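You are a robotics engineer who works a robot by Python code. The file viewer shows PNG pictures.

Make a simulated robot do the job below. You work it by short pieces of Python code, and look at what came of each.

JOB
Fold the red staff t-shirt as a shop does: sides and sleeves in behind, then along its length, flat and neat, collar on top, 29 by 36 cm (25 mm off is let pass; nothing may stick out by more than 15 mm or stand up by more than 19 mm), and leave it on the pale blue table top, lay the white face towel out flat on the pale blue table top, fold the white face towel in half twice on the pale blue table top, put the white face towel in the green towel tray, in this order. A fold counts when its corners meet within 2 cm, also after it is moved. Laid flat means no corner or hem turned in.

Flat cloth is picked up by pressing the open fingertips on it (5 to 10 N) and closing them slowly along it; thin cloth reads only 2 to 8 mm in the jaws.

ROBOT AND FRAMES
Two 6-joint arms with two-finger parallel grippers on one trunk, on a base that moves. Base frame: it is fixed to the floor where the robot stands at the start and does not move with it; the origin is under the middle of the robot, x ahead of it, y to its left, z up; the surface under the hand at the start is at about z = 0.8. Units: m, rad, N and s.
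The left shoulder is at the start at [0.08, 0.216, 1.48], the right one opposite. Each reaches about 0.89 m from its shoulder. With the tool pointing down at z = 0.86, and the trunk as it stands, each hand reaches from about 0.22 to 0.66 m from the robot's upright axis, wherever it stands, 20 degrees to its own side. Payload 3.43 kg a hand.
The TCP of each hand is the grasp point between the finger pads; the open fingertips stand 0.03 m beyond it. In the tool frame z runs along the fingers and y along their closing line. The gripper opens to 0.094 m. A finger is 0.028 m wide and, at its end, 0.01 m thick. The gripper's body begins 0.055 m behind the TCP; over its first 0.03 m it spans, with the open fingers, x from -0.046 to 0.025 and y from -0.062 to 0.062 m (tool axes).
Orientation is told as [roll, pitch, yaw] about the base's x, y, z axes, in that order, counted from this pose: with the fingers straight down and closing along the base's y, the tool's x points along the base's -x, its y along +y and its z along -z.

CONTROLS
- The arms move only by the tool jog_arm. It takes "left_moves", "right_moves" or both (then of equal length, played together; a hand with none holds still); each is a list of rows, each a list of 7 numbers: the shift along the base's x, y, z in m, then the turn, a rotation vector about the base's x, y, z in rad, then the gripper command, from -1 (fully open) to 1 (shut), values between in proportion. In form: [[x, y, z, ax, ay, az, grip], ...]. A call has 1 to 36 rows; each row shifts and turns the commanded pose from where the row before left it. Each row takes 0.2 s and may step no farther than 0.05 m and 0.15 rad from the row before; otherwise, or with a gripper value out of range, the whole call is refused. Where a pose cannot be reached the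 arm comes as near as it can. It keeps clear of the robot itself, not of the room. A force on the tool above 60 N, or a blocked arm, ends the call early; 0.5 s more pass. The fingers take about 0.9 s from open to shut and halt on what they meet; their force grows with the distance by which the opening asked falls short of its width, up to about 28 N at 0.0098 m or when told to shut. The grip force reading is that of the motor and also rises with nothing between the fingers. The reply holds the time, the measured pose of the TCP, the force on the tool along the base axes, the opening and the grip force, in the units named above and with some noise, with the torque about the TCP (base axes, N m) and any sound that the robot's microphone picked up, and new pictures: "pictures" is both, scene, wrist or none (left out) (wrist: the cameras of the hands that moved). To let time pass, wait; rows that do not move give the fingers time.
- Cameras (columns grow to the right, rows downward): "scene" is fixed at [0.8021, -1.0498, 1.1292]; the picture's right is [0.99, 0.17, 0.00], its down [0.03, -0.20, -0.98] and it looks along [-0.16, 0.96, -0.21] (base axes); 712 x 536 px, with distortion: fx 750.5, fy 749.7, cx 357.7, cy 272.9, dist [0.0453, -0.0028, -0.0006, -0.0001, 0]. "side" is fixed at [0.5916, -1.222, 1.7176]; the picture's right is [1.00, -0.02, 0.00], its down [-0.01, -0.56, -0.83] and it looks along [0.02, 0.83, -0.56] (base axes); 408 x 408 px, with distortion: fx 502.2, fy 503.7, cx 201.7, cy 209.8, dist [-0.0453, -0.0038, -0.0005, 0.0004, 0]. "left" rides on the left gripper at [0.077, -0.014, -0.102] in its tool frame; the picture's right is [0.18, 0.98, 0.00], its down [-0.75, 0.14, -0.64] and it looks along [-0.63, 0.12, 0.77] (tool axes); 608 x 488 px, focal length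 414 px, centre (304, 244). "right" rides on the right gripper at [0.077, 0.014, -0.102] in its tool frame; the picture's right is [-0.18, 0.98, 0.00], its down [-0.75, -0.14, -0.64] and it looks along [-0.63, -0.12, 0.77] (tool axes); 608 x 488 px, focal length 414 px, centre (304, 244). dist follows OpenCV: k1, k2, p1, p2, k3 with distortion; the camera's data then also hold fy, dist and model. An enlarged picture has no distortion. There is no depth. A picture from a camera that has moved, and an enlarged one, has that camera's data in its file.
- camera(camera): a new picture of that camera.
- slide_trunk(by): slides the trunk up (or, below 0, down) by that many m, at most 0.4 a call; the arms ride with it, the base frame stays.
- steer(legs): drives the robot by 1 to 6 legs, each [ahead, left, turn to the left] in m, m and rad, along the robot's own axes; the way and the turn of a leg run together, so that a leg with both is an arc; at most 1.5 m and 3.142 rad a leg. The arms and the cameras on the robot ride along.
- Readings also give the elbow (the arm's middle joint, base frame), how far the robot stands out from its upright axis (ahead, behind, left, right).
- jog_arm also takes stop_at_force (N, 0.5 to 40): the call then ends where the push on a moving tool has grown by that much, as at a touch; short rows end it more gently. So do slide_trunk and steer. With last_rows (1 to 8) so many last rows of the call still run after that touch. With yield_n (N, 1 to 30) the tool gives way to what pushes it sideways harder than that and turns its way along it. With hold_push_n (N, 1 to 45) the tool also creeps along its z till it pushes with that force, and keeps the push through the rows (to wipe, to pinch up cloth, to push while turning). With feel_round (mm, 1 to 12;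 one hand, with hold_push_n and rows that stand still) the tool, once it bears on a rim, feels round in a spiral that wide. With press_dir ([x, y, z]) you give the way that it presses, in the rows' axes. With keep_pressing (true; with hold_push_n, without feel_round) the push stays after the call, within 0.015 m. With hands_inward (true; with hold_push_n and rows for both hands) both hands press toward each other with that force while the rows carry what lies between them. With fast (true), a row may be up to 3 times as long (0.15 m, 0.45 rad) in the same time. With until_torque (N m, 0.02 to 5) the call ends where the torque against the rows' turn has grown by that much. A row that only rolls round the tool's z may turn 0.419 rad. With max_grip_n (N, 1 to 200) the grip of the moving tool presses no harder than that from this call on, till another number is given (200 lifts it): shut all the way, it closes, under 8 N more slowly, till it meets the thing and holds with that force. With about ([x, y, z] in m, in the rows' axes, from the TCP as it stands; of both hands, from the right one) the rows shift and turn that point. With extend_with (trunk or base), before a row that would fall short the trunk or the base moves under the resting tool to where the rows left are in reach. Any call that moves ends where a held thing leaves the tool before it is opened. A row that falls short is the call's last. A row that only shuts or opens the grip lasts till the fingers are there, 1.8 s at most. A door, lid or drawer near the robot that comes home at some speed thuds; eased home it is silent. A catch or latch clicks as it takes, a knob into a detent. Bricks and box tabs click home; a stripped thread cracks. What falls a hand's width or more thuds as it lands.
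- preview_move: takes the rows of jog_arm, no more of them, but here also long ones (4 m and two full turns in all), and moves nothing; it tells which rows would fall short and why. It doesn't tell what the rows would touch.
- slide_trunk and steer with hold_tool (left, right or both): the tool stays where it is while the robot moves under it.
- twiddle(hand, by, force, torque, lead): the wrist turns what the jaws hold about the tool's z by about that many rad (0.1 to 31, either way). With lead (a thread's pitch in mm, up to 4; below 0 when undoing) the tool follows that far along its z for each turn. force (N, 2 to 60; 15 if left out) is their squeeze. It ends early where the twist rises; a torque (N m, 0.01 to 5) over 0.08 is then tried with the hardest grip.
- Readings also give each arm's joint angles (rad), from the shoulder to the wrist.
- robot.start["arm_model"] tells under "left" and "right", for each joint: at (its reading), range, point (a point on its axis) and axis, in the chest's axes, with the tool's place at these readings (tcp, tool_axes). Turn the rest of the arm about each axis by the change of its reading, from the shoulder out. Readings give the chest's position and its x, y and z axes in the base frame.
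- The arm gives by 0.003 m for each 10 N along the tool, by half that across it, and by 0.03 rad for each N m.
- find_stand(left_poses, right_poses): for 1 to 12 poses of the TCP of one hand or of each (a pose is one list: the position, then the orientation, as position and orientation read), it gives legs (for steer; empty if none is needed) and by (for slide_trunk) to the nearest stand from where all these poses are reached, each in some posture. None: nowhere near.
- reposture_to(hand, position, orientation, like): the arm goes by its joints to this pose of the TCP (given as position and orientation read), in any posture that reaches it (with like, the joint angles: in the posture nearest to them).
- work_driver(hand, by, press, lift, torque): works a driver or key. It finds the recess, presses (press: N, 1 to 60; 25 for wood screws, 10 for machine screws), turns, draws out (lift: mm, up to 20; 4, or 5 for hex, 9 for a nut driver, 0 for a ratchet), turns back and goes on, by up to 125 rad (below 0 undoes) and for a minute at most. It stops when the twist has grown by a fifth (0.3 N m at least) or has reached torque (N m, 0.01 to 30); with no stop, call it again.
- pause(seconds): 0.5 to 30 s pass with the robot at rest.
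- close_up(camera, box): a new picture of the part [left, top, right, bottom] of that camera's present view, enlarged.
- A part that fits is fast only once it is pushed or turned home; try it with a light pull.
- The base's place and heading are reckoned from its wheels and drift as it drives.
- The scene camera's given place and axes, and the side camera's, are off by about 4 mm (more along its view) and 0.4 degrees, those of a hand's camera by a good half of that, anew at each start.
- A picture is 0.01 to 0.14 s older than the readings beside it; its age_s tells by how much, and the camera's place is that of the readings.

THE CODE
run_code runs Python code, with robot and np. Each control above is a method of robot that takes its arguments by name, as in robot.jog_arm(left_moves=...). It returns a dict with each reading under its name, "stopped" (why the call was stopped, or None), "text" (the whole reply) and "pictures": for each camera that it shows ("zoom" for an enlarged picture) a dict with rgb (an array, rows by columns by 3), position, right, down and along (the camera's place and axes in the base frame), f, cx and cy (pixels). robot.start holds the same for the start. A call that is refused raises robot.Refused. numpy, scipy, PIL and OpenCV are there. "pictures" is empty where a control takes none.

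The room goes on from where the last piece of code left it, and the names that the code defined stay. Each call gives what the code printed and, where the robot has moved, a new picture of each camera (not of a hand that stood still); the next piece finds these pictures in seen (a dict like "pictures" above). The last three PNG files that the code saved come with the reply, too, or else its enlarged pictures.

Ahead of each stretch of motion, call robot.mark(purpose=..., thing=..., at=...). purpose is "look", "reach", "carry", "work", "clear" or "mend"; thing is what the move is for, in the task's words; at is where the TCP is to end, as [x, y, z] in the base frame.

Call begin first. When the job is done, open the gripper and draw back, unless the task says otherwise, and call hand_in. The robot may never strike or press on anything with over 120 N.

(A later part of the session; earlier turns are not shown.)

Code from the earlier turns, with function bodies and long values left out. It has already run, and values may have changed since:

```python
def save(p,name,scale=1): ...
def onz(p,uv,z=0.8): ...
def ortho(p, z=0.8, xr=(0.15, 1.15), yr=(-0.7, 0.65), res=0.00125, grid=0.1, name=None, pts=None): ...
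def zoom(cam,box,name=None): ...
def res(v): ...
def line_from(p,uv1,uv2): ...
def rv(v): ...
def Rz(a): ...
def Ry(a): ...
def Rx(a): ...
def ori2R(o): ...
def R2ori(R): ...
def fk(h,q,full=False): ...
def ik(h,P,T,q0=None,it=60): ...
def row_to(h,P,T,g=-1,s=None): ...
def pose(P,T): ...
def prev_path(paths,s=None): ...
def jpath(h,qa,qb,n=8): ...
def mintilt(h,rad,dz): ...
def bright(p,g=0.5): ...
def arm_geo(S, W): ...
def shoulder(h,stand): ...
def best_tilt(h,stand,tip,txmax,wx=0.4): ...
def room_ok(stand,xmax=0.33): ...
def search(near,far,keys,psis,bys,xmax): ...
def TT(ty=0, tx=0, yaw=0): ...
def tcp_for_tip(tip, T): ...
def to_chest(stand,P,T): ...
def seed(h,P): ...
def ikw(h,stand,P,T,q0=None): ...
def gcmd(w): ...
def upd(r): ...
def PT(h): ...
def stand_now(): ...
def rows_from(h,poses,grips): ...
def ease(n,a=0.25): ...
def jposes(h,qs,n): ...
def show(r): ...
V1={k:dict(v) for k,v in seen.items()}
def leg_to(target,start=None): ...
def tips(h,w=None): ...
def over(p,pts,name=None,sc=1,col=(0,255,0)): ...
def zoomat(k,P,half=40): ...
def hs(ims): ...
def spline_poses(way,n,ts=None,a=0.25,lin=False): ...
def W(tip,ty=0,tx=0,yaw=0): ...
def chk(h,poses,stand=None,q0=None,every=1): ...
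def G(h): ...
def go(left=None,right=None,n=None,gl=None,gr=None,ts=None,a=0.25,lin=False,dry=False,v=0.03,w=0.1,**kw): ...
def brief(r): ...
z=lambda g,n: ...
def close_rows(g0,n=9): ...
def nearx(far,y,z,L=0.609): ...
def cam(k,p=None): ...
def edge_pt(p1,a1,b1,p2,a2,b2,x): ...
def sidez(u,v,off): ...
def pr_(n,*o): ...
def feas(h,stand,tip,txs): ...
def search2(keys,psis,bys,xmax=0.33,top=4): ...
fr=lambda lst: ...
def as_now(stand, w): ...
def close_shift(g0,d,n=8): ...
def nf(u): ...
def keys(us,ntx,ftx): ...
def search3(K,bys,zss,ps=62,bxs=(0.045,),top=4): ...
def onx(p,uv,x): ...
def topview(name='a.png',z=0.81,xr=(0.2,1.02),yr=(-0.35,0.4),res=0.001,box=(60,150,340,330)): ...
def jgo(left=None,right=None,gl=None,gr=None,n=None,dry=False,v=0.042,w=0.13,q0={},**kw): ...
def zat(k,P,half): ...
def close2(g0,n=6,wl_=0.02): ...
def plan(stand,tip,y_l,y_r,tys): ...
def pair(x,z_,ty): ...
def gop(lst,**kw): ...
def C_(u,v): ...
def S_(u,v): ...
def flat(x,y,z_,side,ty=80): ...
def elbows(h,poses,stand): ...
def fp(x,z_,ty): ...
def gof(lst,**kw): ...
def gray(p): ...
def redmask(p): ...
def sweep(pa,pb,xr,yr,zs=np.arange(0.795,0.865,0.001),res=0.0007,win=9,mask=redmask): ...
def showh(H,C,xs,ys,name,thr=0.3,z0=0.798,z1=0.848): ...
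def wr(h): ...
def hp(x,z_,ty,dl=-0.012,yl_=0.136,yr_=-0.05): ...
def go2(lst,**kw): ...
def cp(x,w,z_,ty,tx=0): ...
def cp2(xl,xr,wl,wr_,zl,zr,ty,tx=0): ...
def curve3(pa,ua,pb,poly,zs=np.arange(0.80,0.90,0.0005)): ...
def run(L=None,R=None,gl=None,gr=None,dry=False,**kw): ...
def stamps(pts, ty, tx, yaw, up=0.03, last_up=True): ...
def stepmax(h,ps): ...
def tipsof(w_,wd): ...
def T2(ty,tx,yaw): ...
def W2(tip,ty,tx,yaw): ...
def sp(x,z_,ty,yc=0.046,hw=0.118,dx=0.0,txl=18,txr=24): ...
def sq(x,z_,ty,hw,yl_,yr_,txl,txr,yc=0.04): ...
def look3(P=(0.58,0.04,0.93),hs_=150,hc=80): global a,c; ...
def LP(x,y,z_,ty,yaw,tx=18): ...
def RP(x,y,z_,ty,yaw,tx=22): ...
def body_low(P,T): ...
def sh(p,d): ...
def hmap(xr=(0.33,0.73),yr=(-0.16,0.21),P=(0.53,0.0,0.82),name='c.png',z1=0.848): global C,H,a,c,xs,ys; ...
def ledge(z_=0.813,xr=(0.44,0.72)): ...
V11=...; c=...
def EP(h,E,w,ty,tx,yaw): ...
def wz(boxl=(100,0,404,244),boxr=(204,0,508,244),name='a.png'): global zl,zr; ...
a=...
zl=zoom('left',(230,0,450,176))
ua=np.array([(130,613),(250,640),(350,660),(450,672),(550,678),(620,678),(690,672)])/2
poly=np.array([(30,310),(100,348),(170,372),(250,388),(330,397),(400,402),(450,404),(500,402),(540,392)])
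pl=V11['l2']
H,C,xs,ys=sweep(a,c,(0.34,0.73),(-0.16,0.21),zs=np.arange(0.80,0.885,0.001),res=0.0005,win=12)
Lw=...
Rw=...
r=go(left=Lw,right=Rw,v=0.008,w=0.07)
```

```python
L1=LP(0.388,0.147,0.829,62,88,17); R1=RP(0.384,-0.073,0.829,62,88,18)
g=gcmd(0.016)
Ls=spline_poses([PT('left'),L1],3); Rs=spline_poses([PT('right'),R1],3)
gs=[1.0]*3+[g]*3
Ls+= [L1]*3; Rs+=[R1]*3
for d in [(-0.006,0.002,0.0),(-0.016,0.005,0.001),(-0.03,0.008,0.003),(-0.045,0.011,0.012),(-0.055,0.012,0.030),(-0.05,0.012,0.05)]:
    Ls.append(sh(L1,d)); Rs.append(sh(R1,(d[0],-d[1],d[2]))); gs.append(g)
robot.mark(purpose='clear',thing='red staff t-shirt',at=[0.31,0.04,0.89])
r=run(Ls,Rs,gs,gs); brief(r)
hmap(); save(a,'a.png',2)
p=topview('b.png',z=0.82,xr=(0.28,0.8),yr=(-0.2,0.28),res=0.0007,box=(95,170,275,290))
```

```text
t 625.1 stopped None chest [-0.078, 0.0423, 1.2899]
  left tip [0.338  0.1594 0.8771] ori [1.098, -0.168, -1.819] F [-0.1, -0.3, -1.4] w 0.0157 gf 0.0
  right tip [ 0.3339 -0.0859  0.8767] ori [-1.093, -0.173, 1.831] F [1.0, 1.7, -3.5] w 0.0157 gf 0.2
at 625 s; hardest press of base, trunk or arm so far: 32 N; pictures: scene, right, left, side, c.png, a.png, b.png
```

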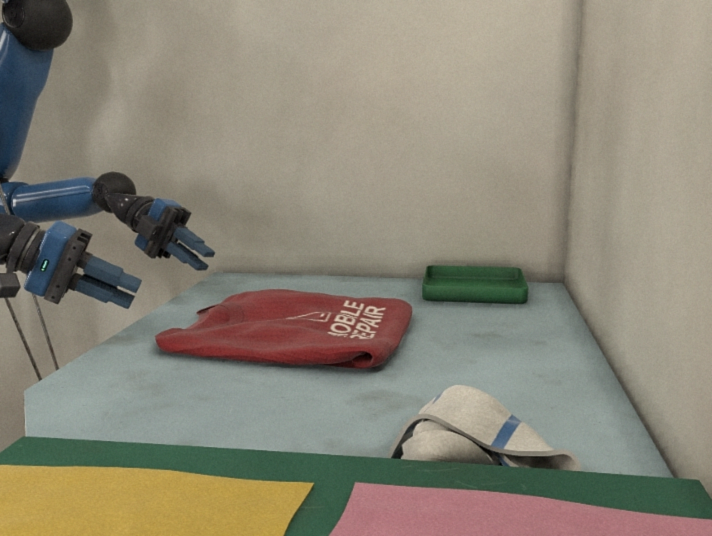

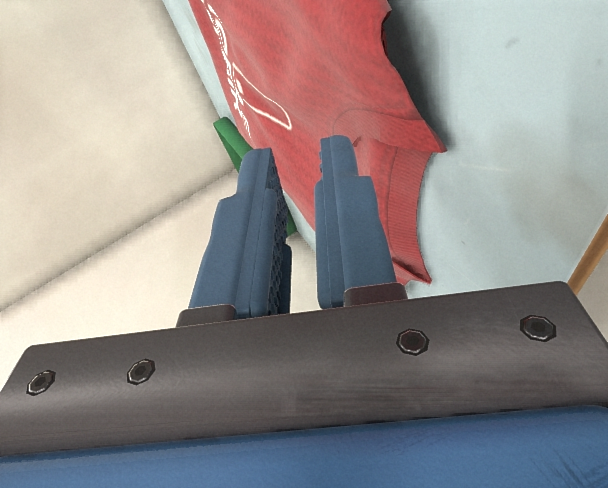

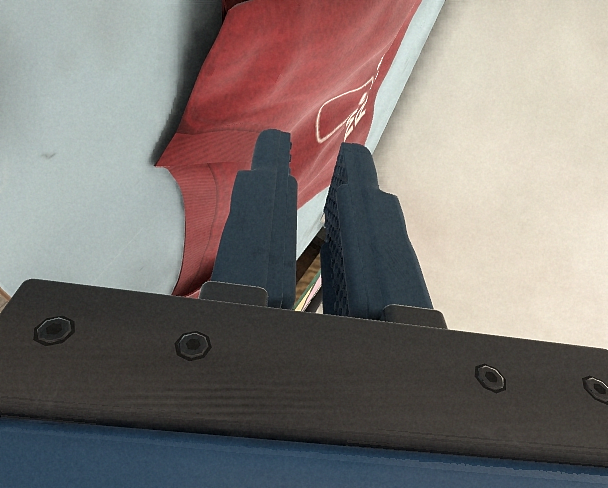

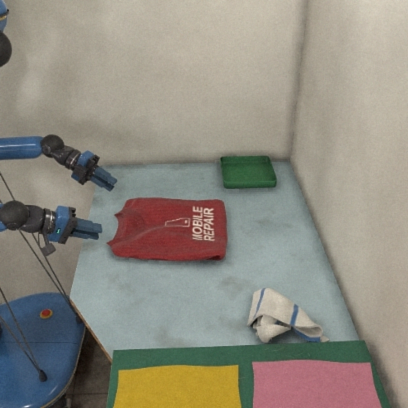

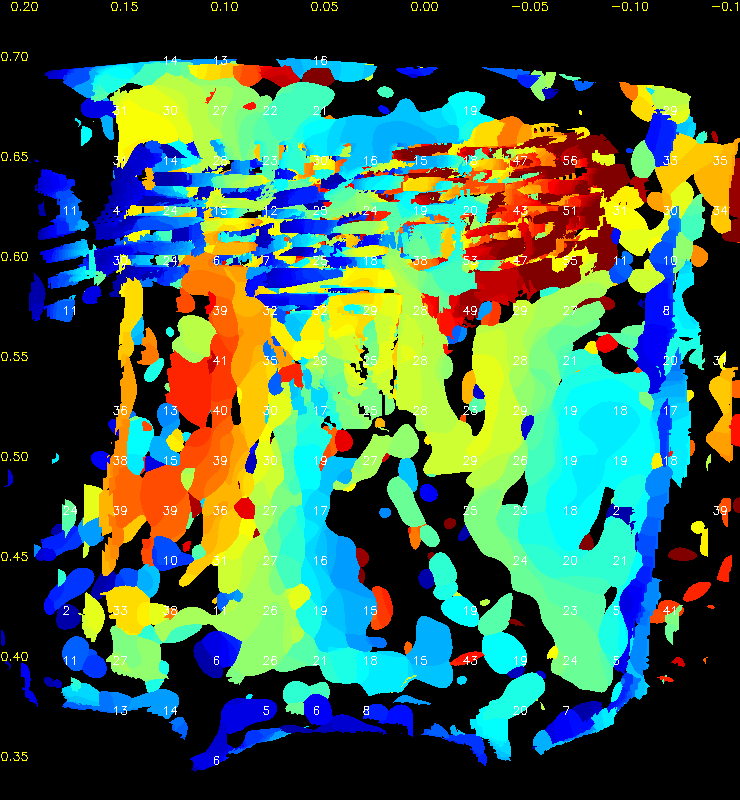

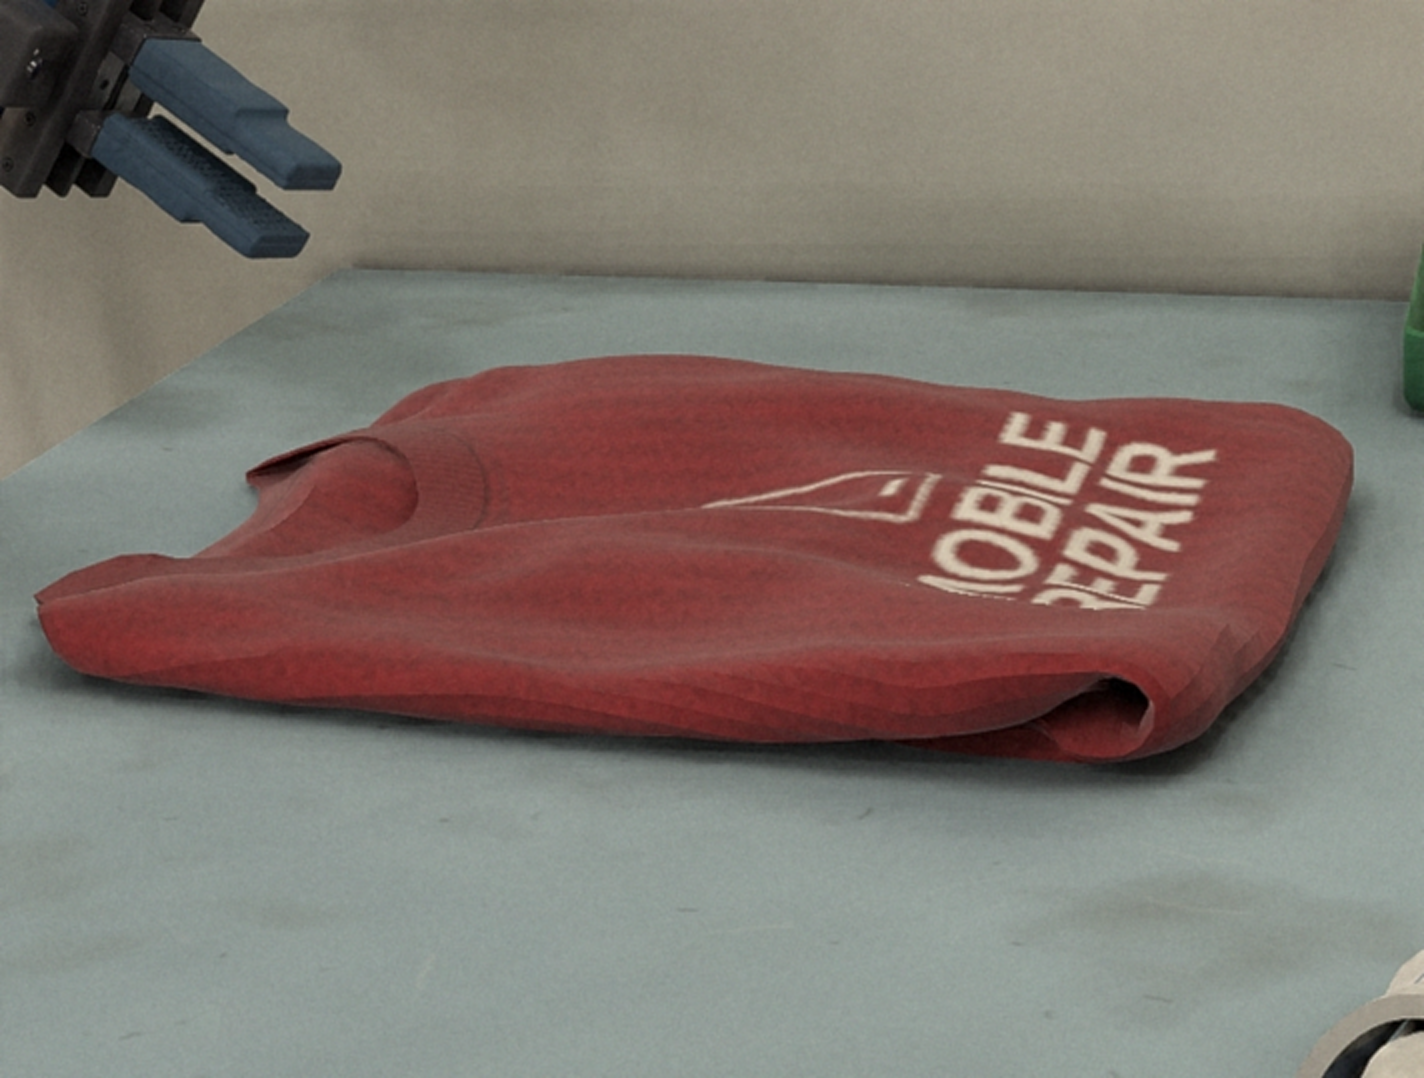

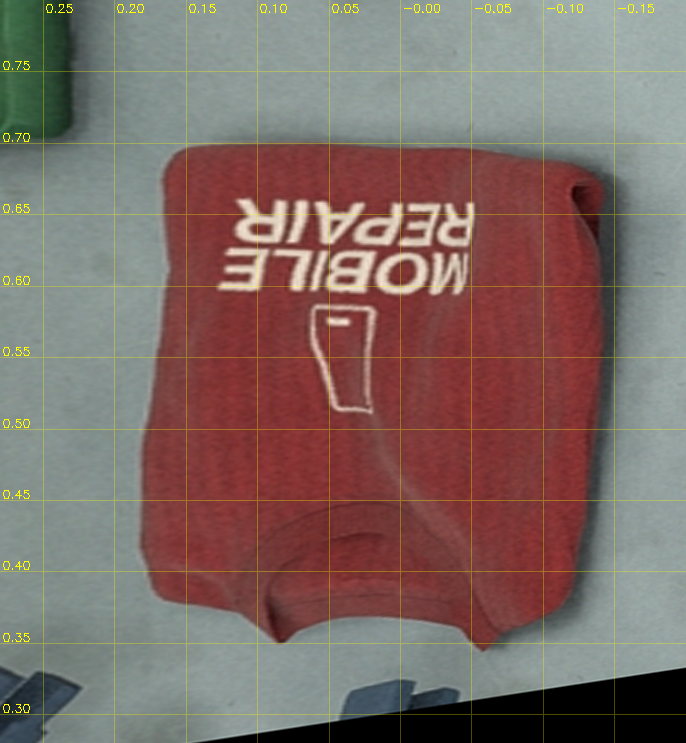

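```python
robot.mark(purpose='work',thing='red staff t-shirt',at=[0.50,0.13,0.845])
r=go(left=[W((0.395,0.152,0.885),35,-8,-90),W((0.450,0.136,0.856),6,0,-90)],right=[W((0.42,-0.092,0.895),35,8,90),W((0.55,-0.097,0.885),4,0,90)],gr=gcmd(0.010),v=0.035,w=0.13); brief(r)
if r:
    V12={'l0':wr('left'),'r0':wr('right')}
    Lp=[(0.450,0.135,0.811),(0.490,0.135,0.812),(0.495,0.104,0.812),(0.535,0.104,0.812),(0.533,0.134,0.812)]
    Ls=[W((0.450,0.135,0.838),6,0,-90)]+stamps(Lp,[6,4,4,3,3],0,-90,up=0.04)
    r=run(Ls); brief(r)
if r:
    Lp=[(0.574,0.130,0.812),(0.575,0.098,0.812)]
    Ls=[W((0.555,0.132,0.853),3,0,-90),W((0.574,0.130,0.845),3,0,-90)]+stamps(Lp,3,0,-90,up=0.04)+[W((0.574,0.12,0.865),3,0,-90),W((0.574,0.15,0.882),3,0,-90)]
    r=run(Ls); brief(r)
V12['l1']=wr('left')
hmap(); save(a,'a.png',2)
i1=ortho(V12['l1'],z=0.815,xr=(0.33,0.75),yr=(0.0,0.3),res=0.0006,grid=0.025)
i2=ortho(V12['r0'],z=0.815,xr=(0.33,0.75),yr=(-0.2,0.1),res=0.0006,grid=0.025)
save(np.hstack([i1,i2]),'b.png')
```

```text
t 627.7 stopped None chest [-0.0785, 0.0422, 1.2899]
  left tip [0.4497 0.1353 0.8561] ori [0.106, 0.002, -1.573] F [1.2, -0.7, 1.1] w 0.0157 gf 0.0
  right tip [ 0.5503 -0.0966  0.8843] ori [-0.07, -0.005, 1.574] F [0.1, 0.7, -1.7] w 0.0095 gf 0.1
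t 633.9 stopped None chest [-0.0786, 0.0422, 1.2899]
  left tip [0.5333 0.1343 0.8396] ori [0.054, -0.002, -1.564] F [0.2, -1.0, -1.5] w 0.0157 gf 0.1
  right tip [ 0.5501 -0.0966  0.8849] ori [-0.073, -0.005, 1.574] F [1.0, 0.9, -1.1] w 0.0095 gf 0.0
t 637.2 stopped None chest [-0.0783, 0.0428, 1.2899]
  left tip [0.5742 0.151  0.8824] ori [0.051, -0.002, -1.574] F [1.2, -2.5, 0.8] w 0.0157 gf 0.1
  right tip [ 0.5504 -0.0961  0.8849] ori [-0.073, -0.005, 1.574] F [1.9, 0.2, -2.1] w 0.0095 gf 0.0
at 637 s; hardest press of base, trunk or arm so far: 32 N; pictures: scene, right, left, side, c.png, a.png, b.png
```

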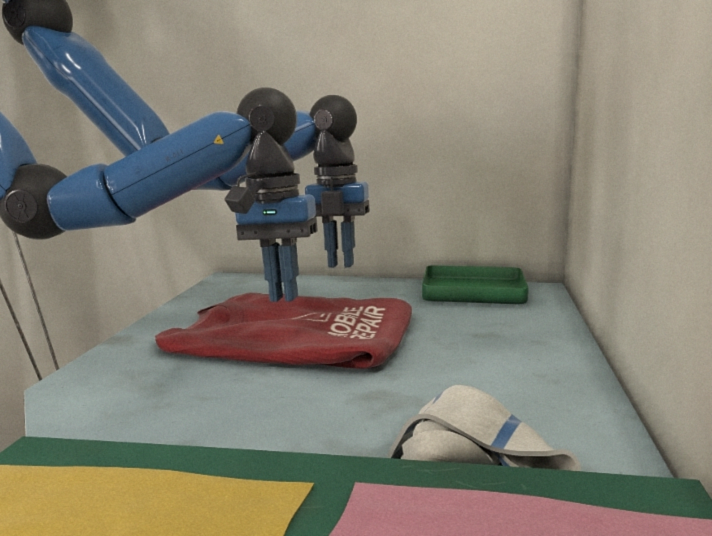

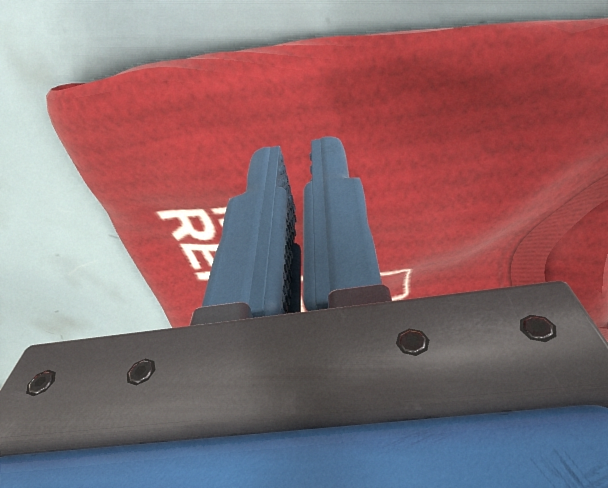

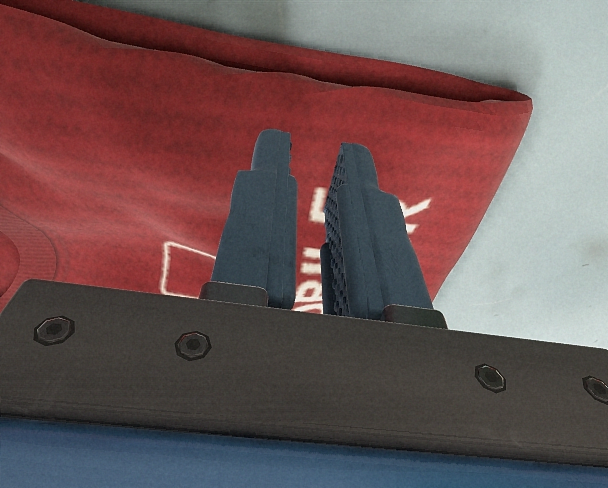

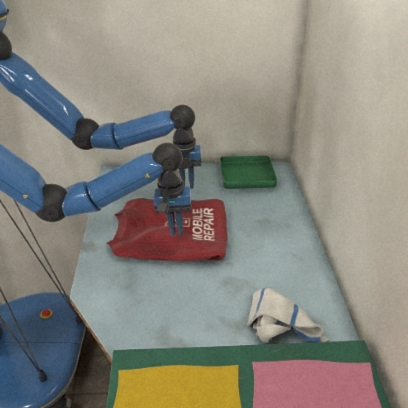

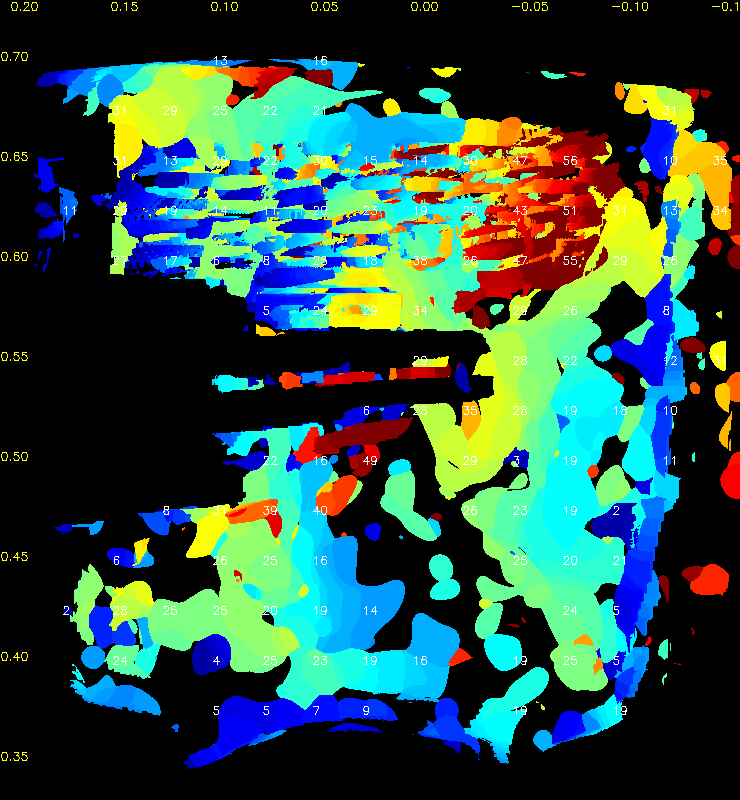

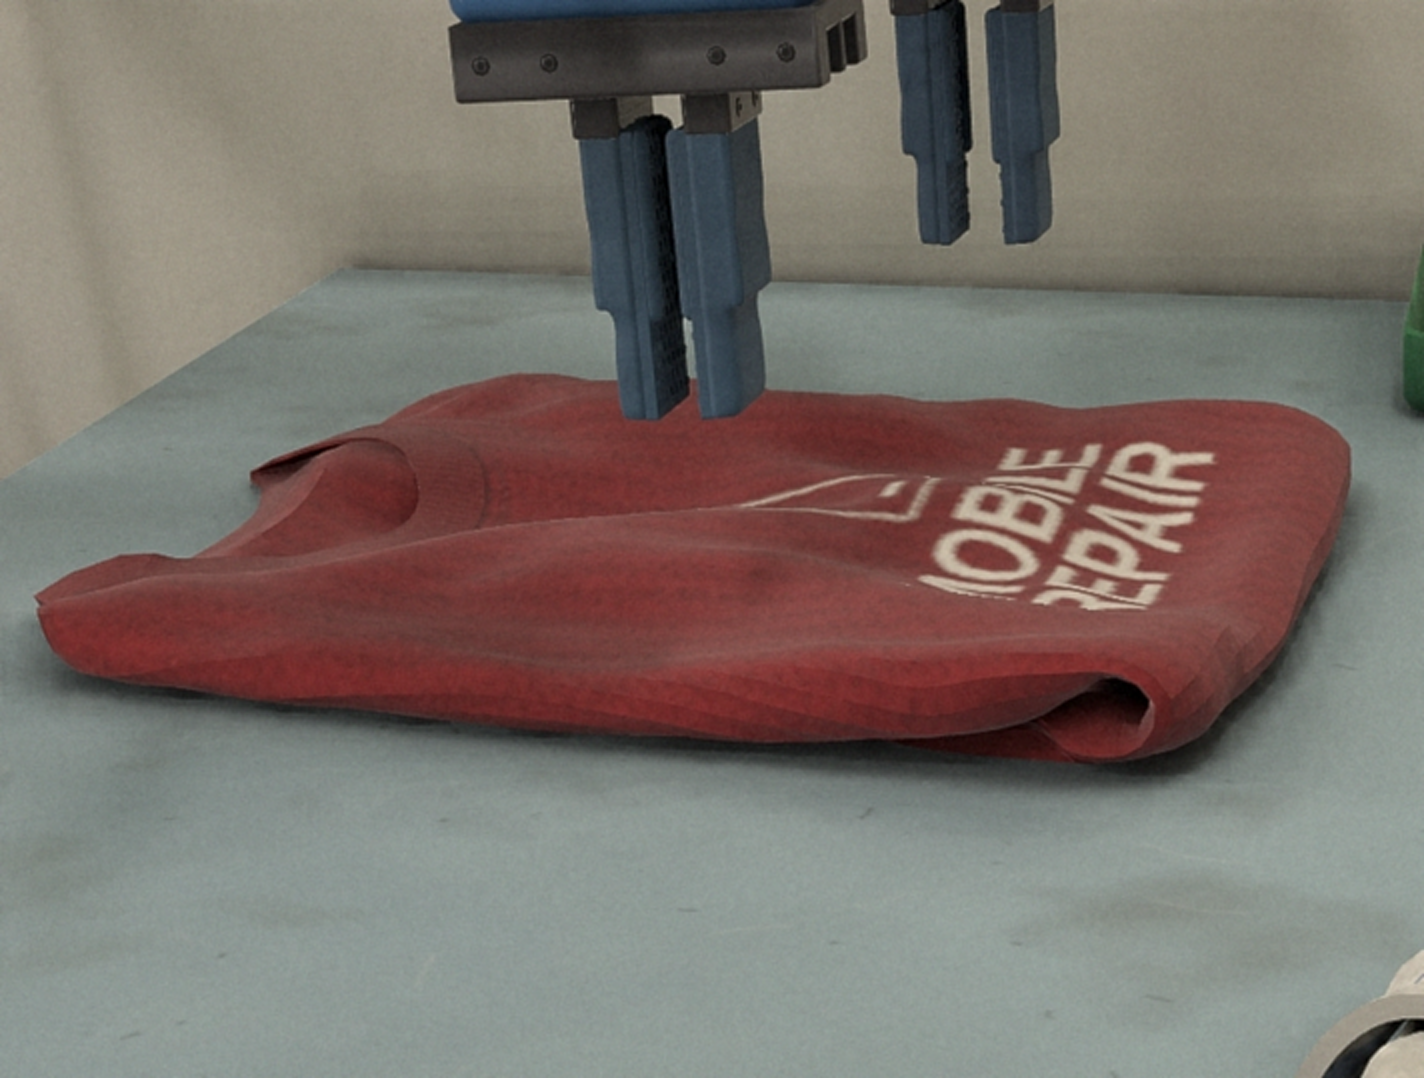

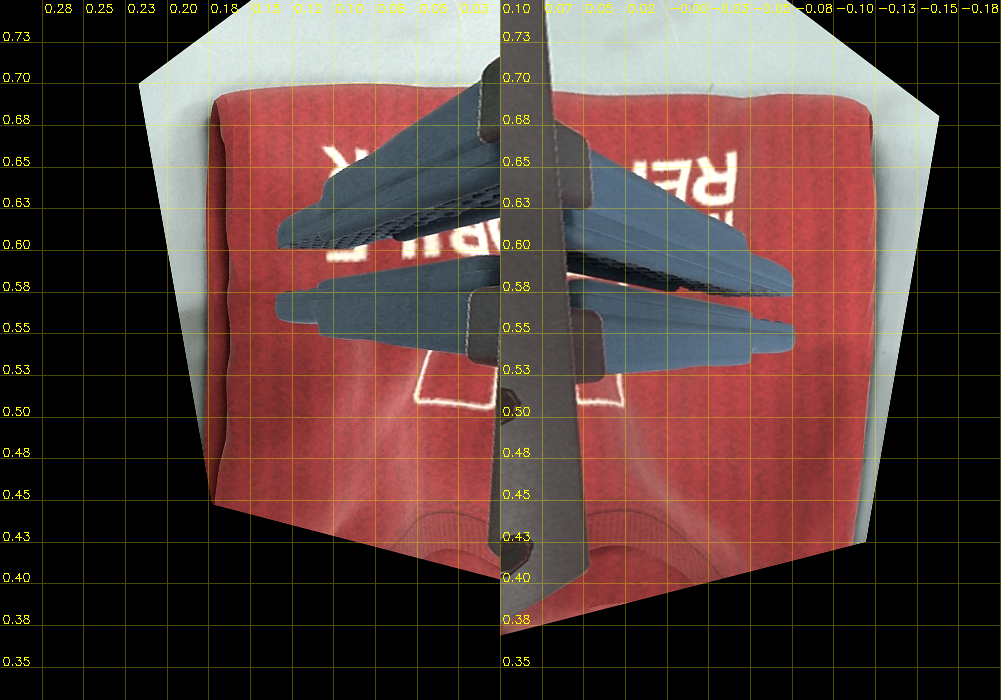

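```python
robot.mark(purpose='work',thing='red staff t-shirt',at=[0.685,0.03,0.84])
r=upd(robot.steer(legs=[[0.11,0,0]])); brief(r)
Lp=[(0.685,0.147,0.8075),(0.688,0.116,0.8075),(0.690,0.086,0.8065)]
Rp=[(0.679,-0.104,0.8075),(0.683,-0.073,0.8075),(0.686,-0.043,0.8065)]
Ls=[W((0.685,0.148,0.858),3,0,-90),W((0.685,0.147,0.835),3,0,-90)]+stamps(Lp,3,0,-90,up=0.038)
Rs=[W((0.672,-0.101,0.858),3,0,90),W((0.679,-0.104,0.835),3,0,90)]+stamps(Rp,3,0,90,up=0.038)
Ls+=[W((0.675,0.10,0.86),5,0,-90),W((0.64,0.125,0.878),9,0,-90),W((0.61,0.145,0.885),14,0,-90)]
Rs+=[W((0.675,-0.055,0.86),5,0,90),W((0.64,-0.08,0.878),9,0,90),W((0.61,-0.097,0.885),14,0,90)]
r=run(Ls,Rs); brief(r)
V12['l2']=wr('left'); V12['r2']=wr('right')
hmap(); save(a,'a.png',2)
i1=ortho(V12['l2'],z=0.812,xr=(0.33,0.75),yr=(0.0,0.3),res=0.0006,grid=0.025)
i2=ortho(V12['r2'],z=0.812,xr=(0.33,0.75),yr=(-0.2,0.1),res=0.0006,grid=0.025)
save(np.hstack([i1,i2]),'b.png')
```

```text
t 639.4 stopped None chest [0.0307, 0.0425, 1.2899]
  left tip [0.6831 0.1502 0.8814] ori [0.049, 0.0, -1.574] F [1.6, -0.9, -0.3] w 0.0157 gf 0.0
  right tip [ 0.6591 -0.0963  0.8845] ori [-0.073, -0.005, 1.574] F [0.9, -0.1, -2.6] w 0.0095 gf 0.1
t 644.8 stopped None chest [0.0302, 0.0425, 1.2899]
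  left tip [0.6094 0.1451 0.8851] ori [0.244, -0.002, -1.569] F [2.1, -0.1, 1.9] w 0.0157 gf 0.0
  right tip [ 0.6091 -0.0972  0.8857] ori [-0.239, -0.003, 1.574] F [-0.8, -1.5, -3.2] w 0.0095 gf 0.1
at 645 s; hardest press of base, trunk or arm so far: 32 N; pictures: scene, right, left, side, c.png, a.png, b.png
```

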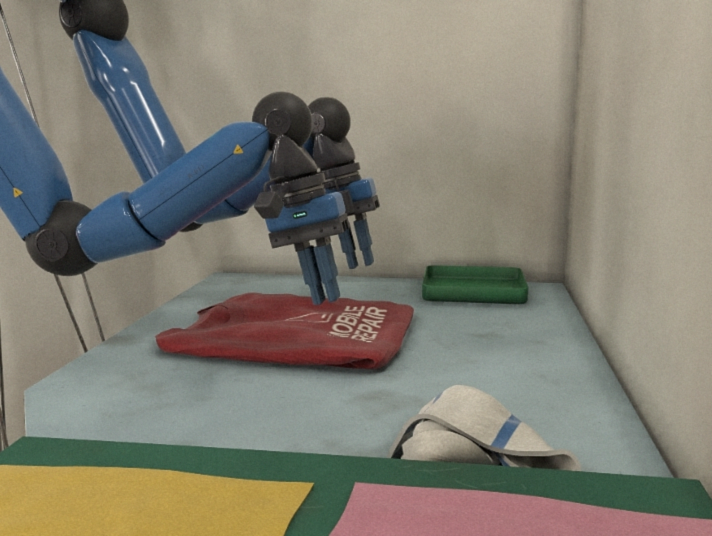

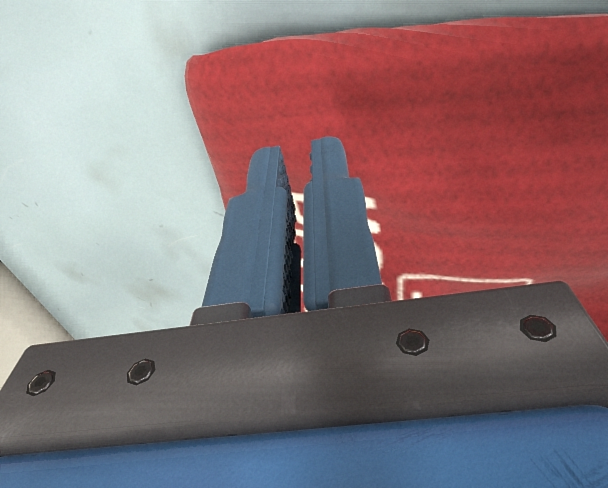

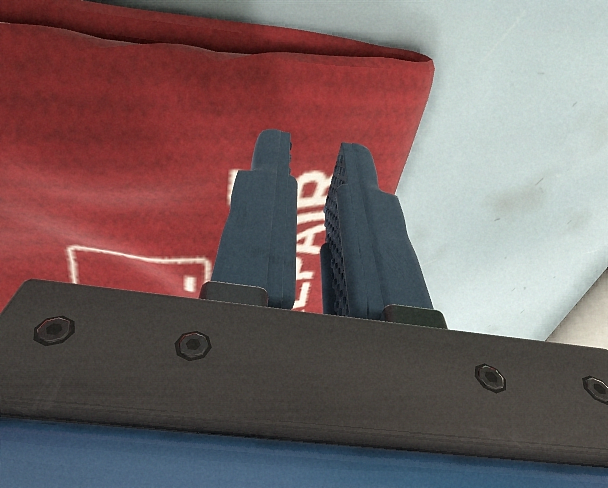

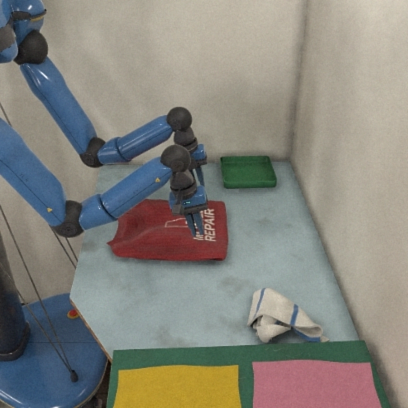

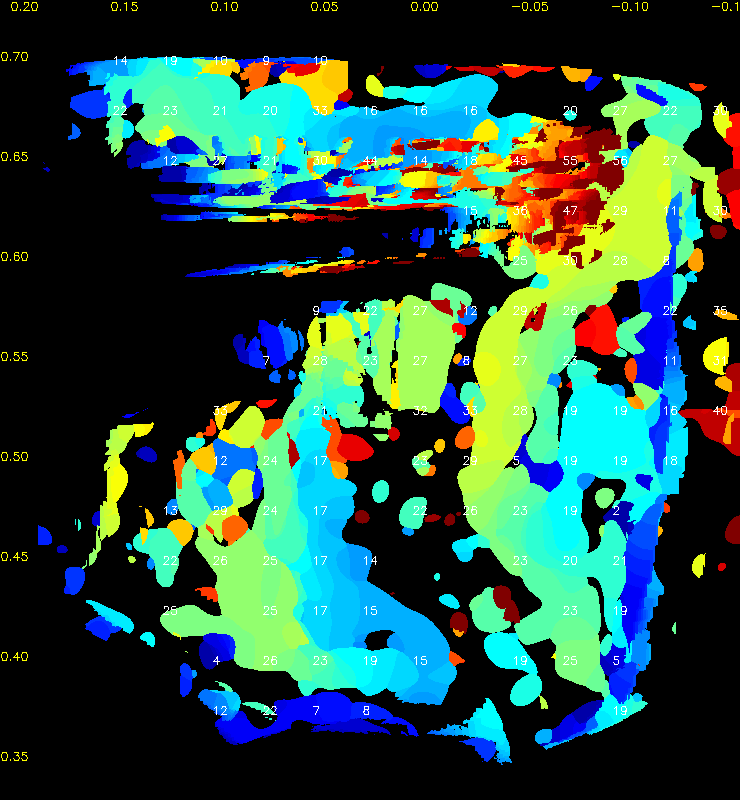

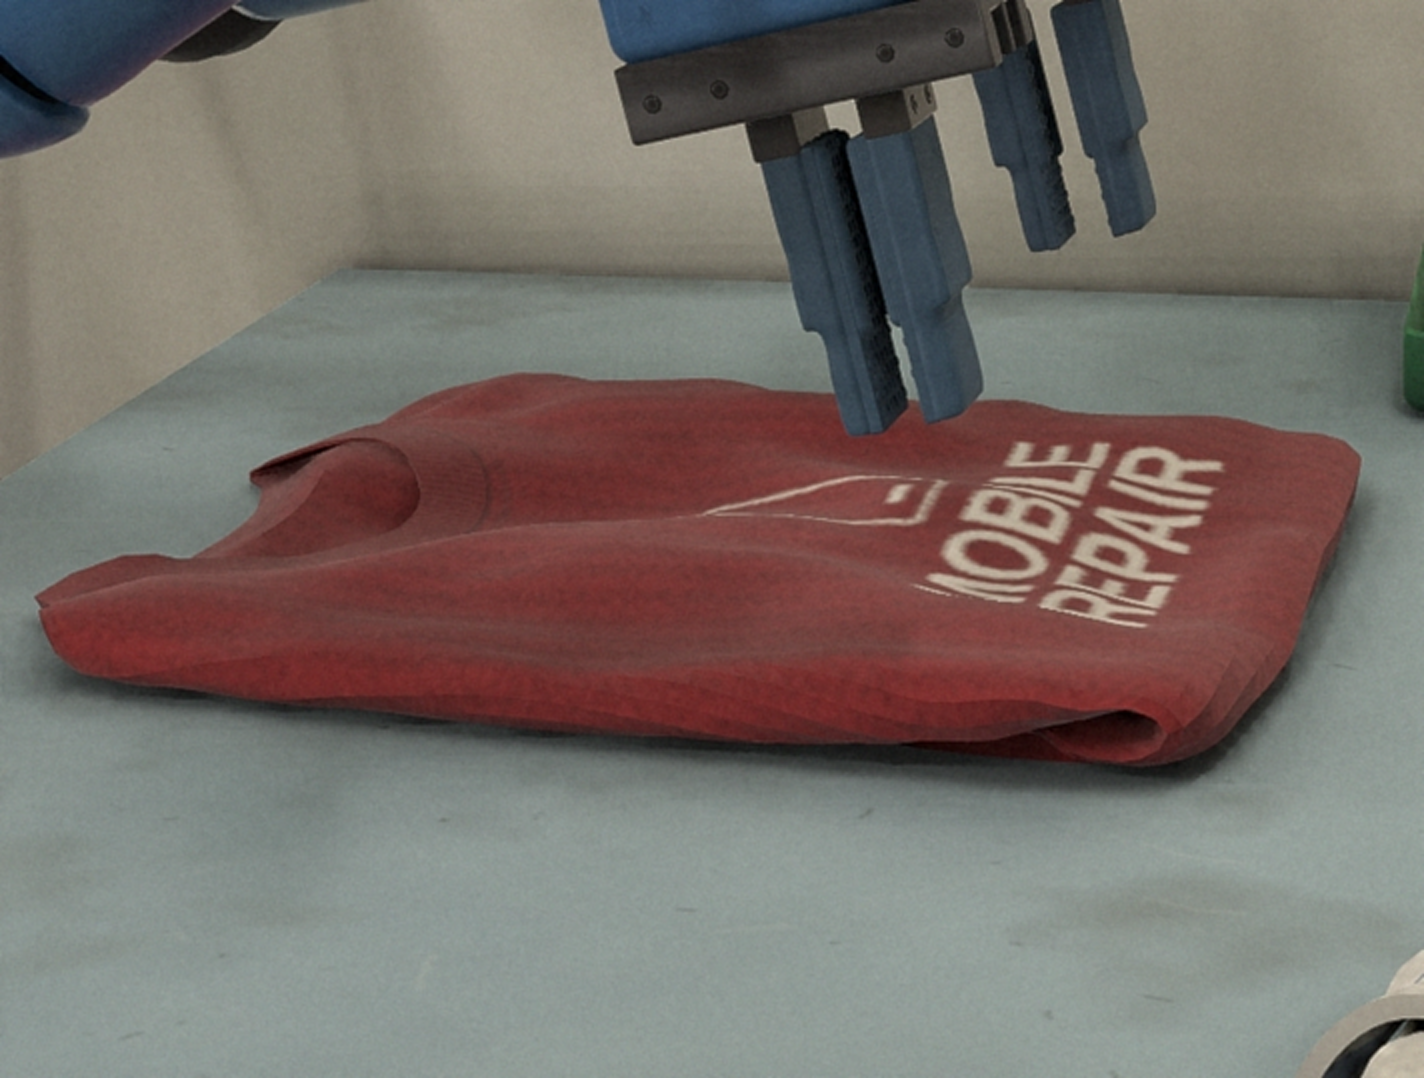

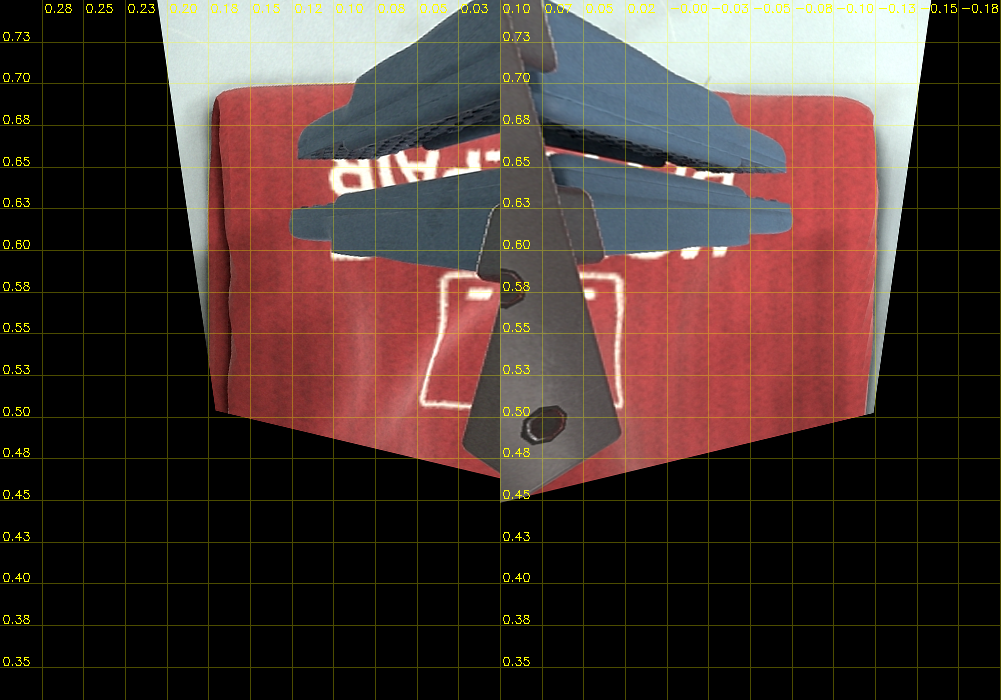

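```python
robot.mark(purpose='carry',thing='red staff t-shirt',at=[0.56,0.155,0.84])
L0=np.array((0.600,0.122,0.8115)); R0_=np.array((0.600,-0.068,0.810)); d=np.array((-0.04,0.13,0))
Ls=[W((0.604,0.13,0.862),11,0,-90),W(L0+[0,0,0.026],9,0,-90),W(L0+[0,0,0.008],8,0,-90),W(L0,8,0,-90),W(L0,8,0,-90)]
Rs=[W((0.604,-0.078,0.862),11,0,90),W(R0_+[0,0,0.026],9,0,90),W(R0_+[0,0,0.008],8,0,90),W(R0_,8,0,90),W(R0_,8,0,90)]
n=12
for i in range(1,n+1):
    s=i/n; f=s*s*(3-2*s)
    Ls.append(W(L0+d*f,8,0,-90)); Rs.append(W(R0_+d*f,8,0,90))
Ls.append(Ls[-1]); Rs.append(Rs[-1])
for dz,ty in [(0.012,9),(0.035,13),(0.065,19)]:
    Ls.append(W(L0+d+[0,0,dz],ty,0,-90)); Rs.append(W(R0_+d+[0,0,dz],ty,0,90))
print(elbows('left',Ls[-4:],stand_now()))
r=run(Ls,Rs); brief(r)
if r:
    a=zoomat('scene',(0.49,0.13,0.82),half=95); save(a,'a.png',2)
    p=topview('b.png',z=0.82,xr=(0.24,0.8),yr=(-0.1,0.44),res=0.0007,box=(95,140,275,270))
```

```text
[[0.224 0.257 0.944 0.   ]
 [0.223 0.257 0.944 0.   ]
 [0.216 0.257 0.942 0.   ]
 [0.206 0.257 0.939 0.   ]]
t 649.6 stopped None chest [0.0306, 0.0428, 1.2899]
  left tip [0.5601 0.2524 0.8765] ori [0.335, 0.005, -1.574] F [1.2, -0.5, 1.3] w 0.0157 gf 0.1
  right tip [0.5601 0.0623 0.8748] ori [-0.34, 0.005, 1.565] F [-0.7, 0.9, -1.6] w 0.0095 gf 0.0
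at 650 s; hardest press of base, trunk or arm so far: 32 N; pictures: scene, right, left, side, a.png, b.png
```

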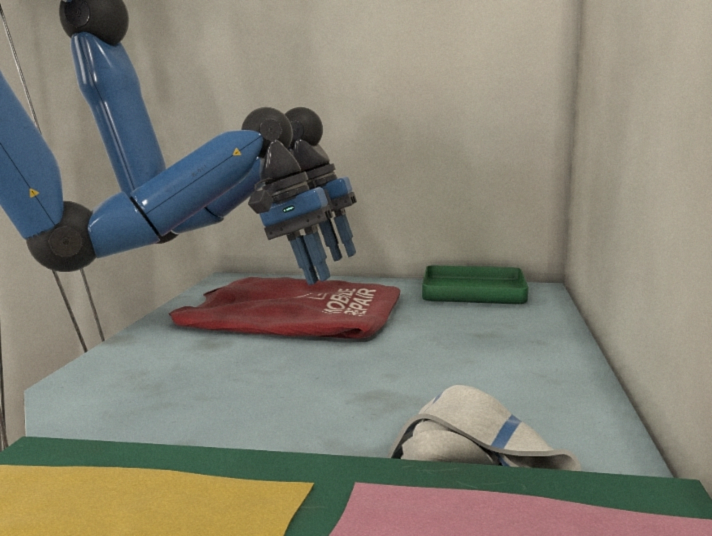

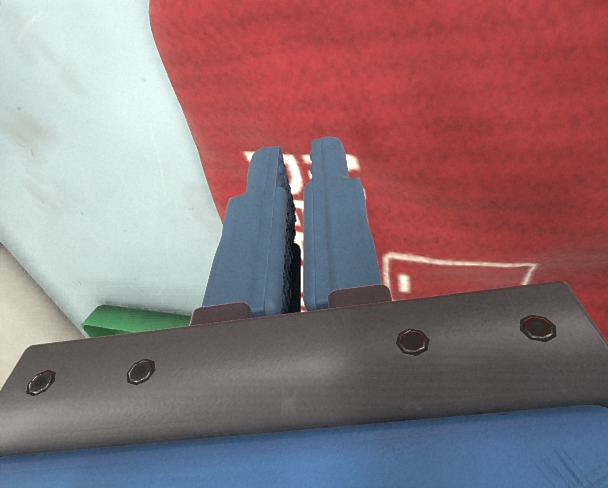

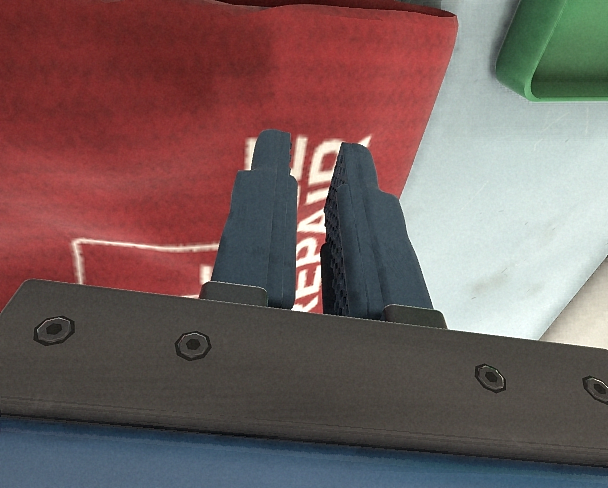

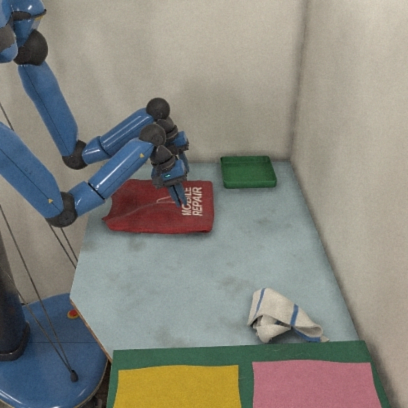

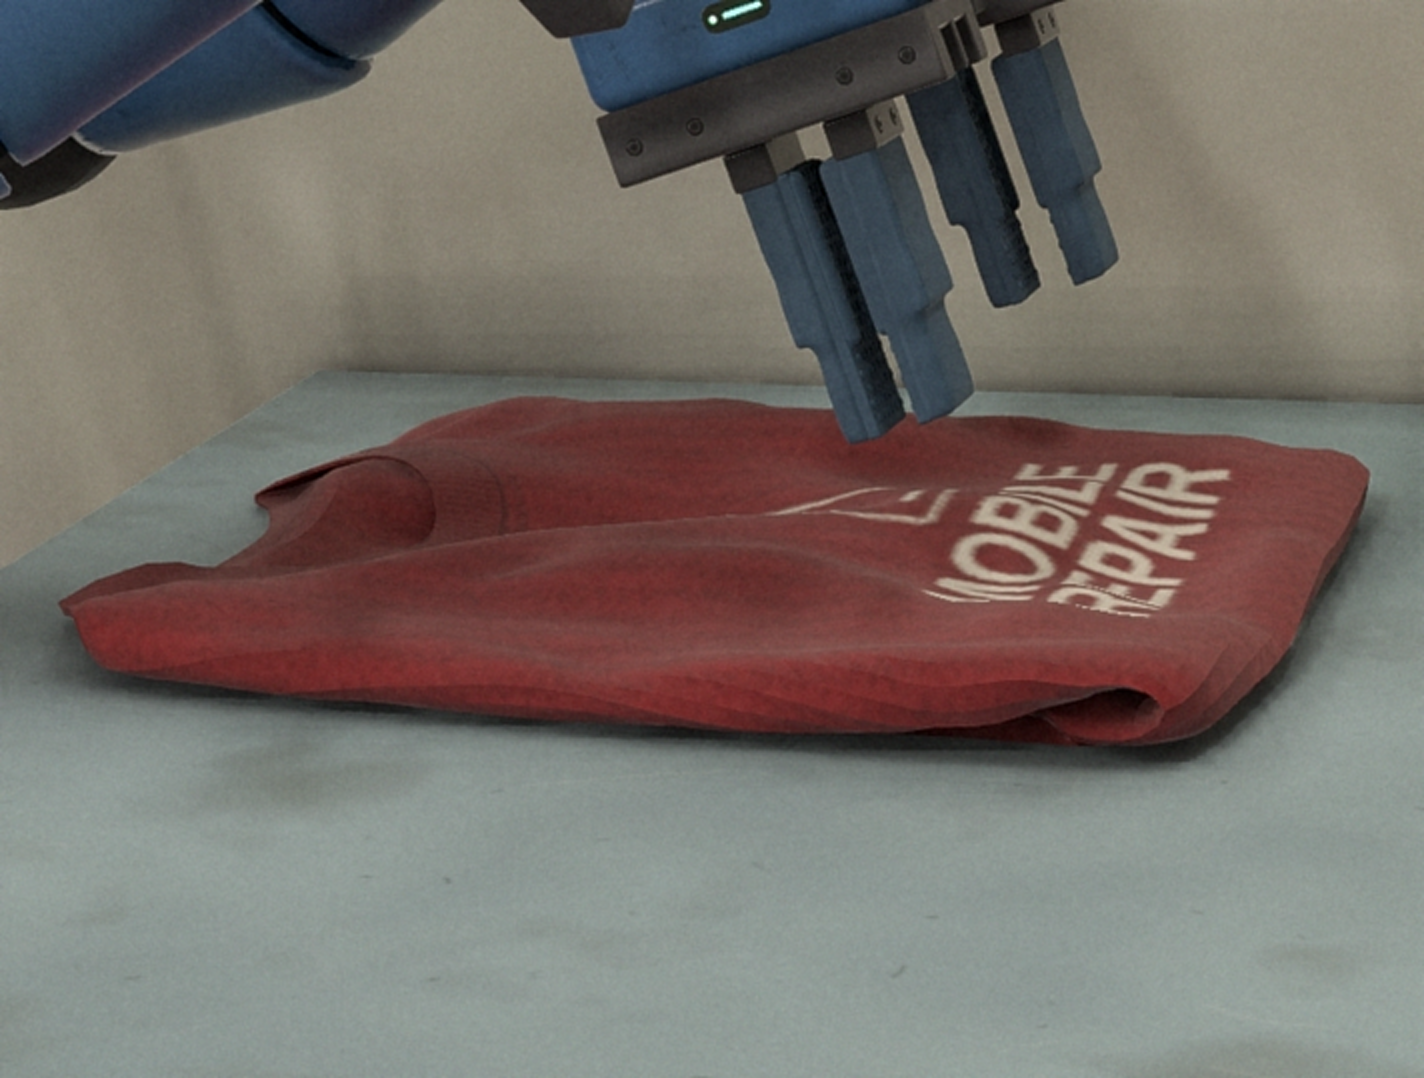

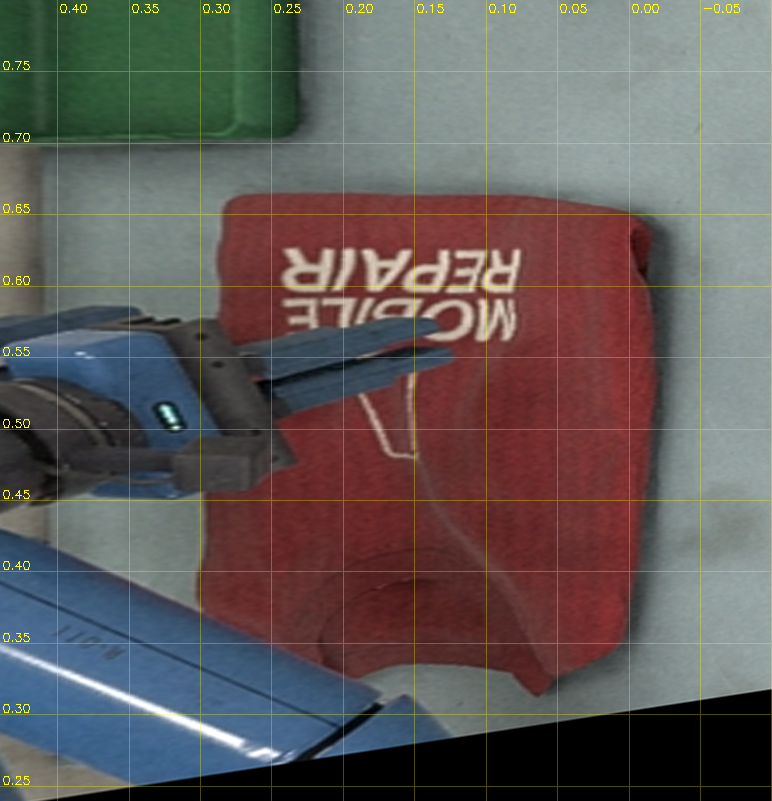

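```python
ta=zoomat('scene',(0.80,-0.35,0.82),half=75); tc=zoomat('side',(0.81,-0.35,0.82),half=42)
save(ta,'a.png',2); save(tc,'b.png',2.5)
save(np.hstack([V1['left']['rgb'],V1['towel']['rgb']]),'c.png',1.2)
print(V1['left']['position'],V1['left']['along'])
```

```text
[ 0.3793 -0.1007  1.2392] [ 0.2672 -0.8397 -0.4727]
at 650 s; hardest press of base, trunk or arm so far: 32 N; pictures: a.png, b.png, c.png
```

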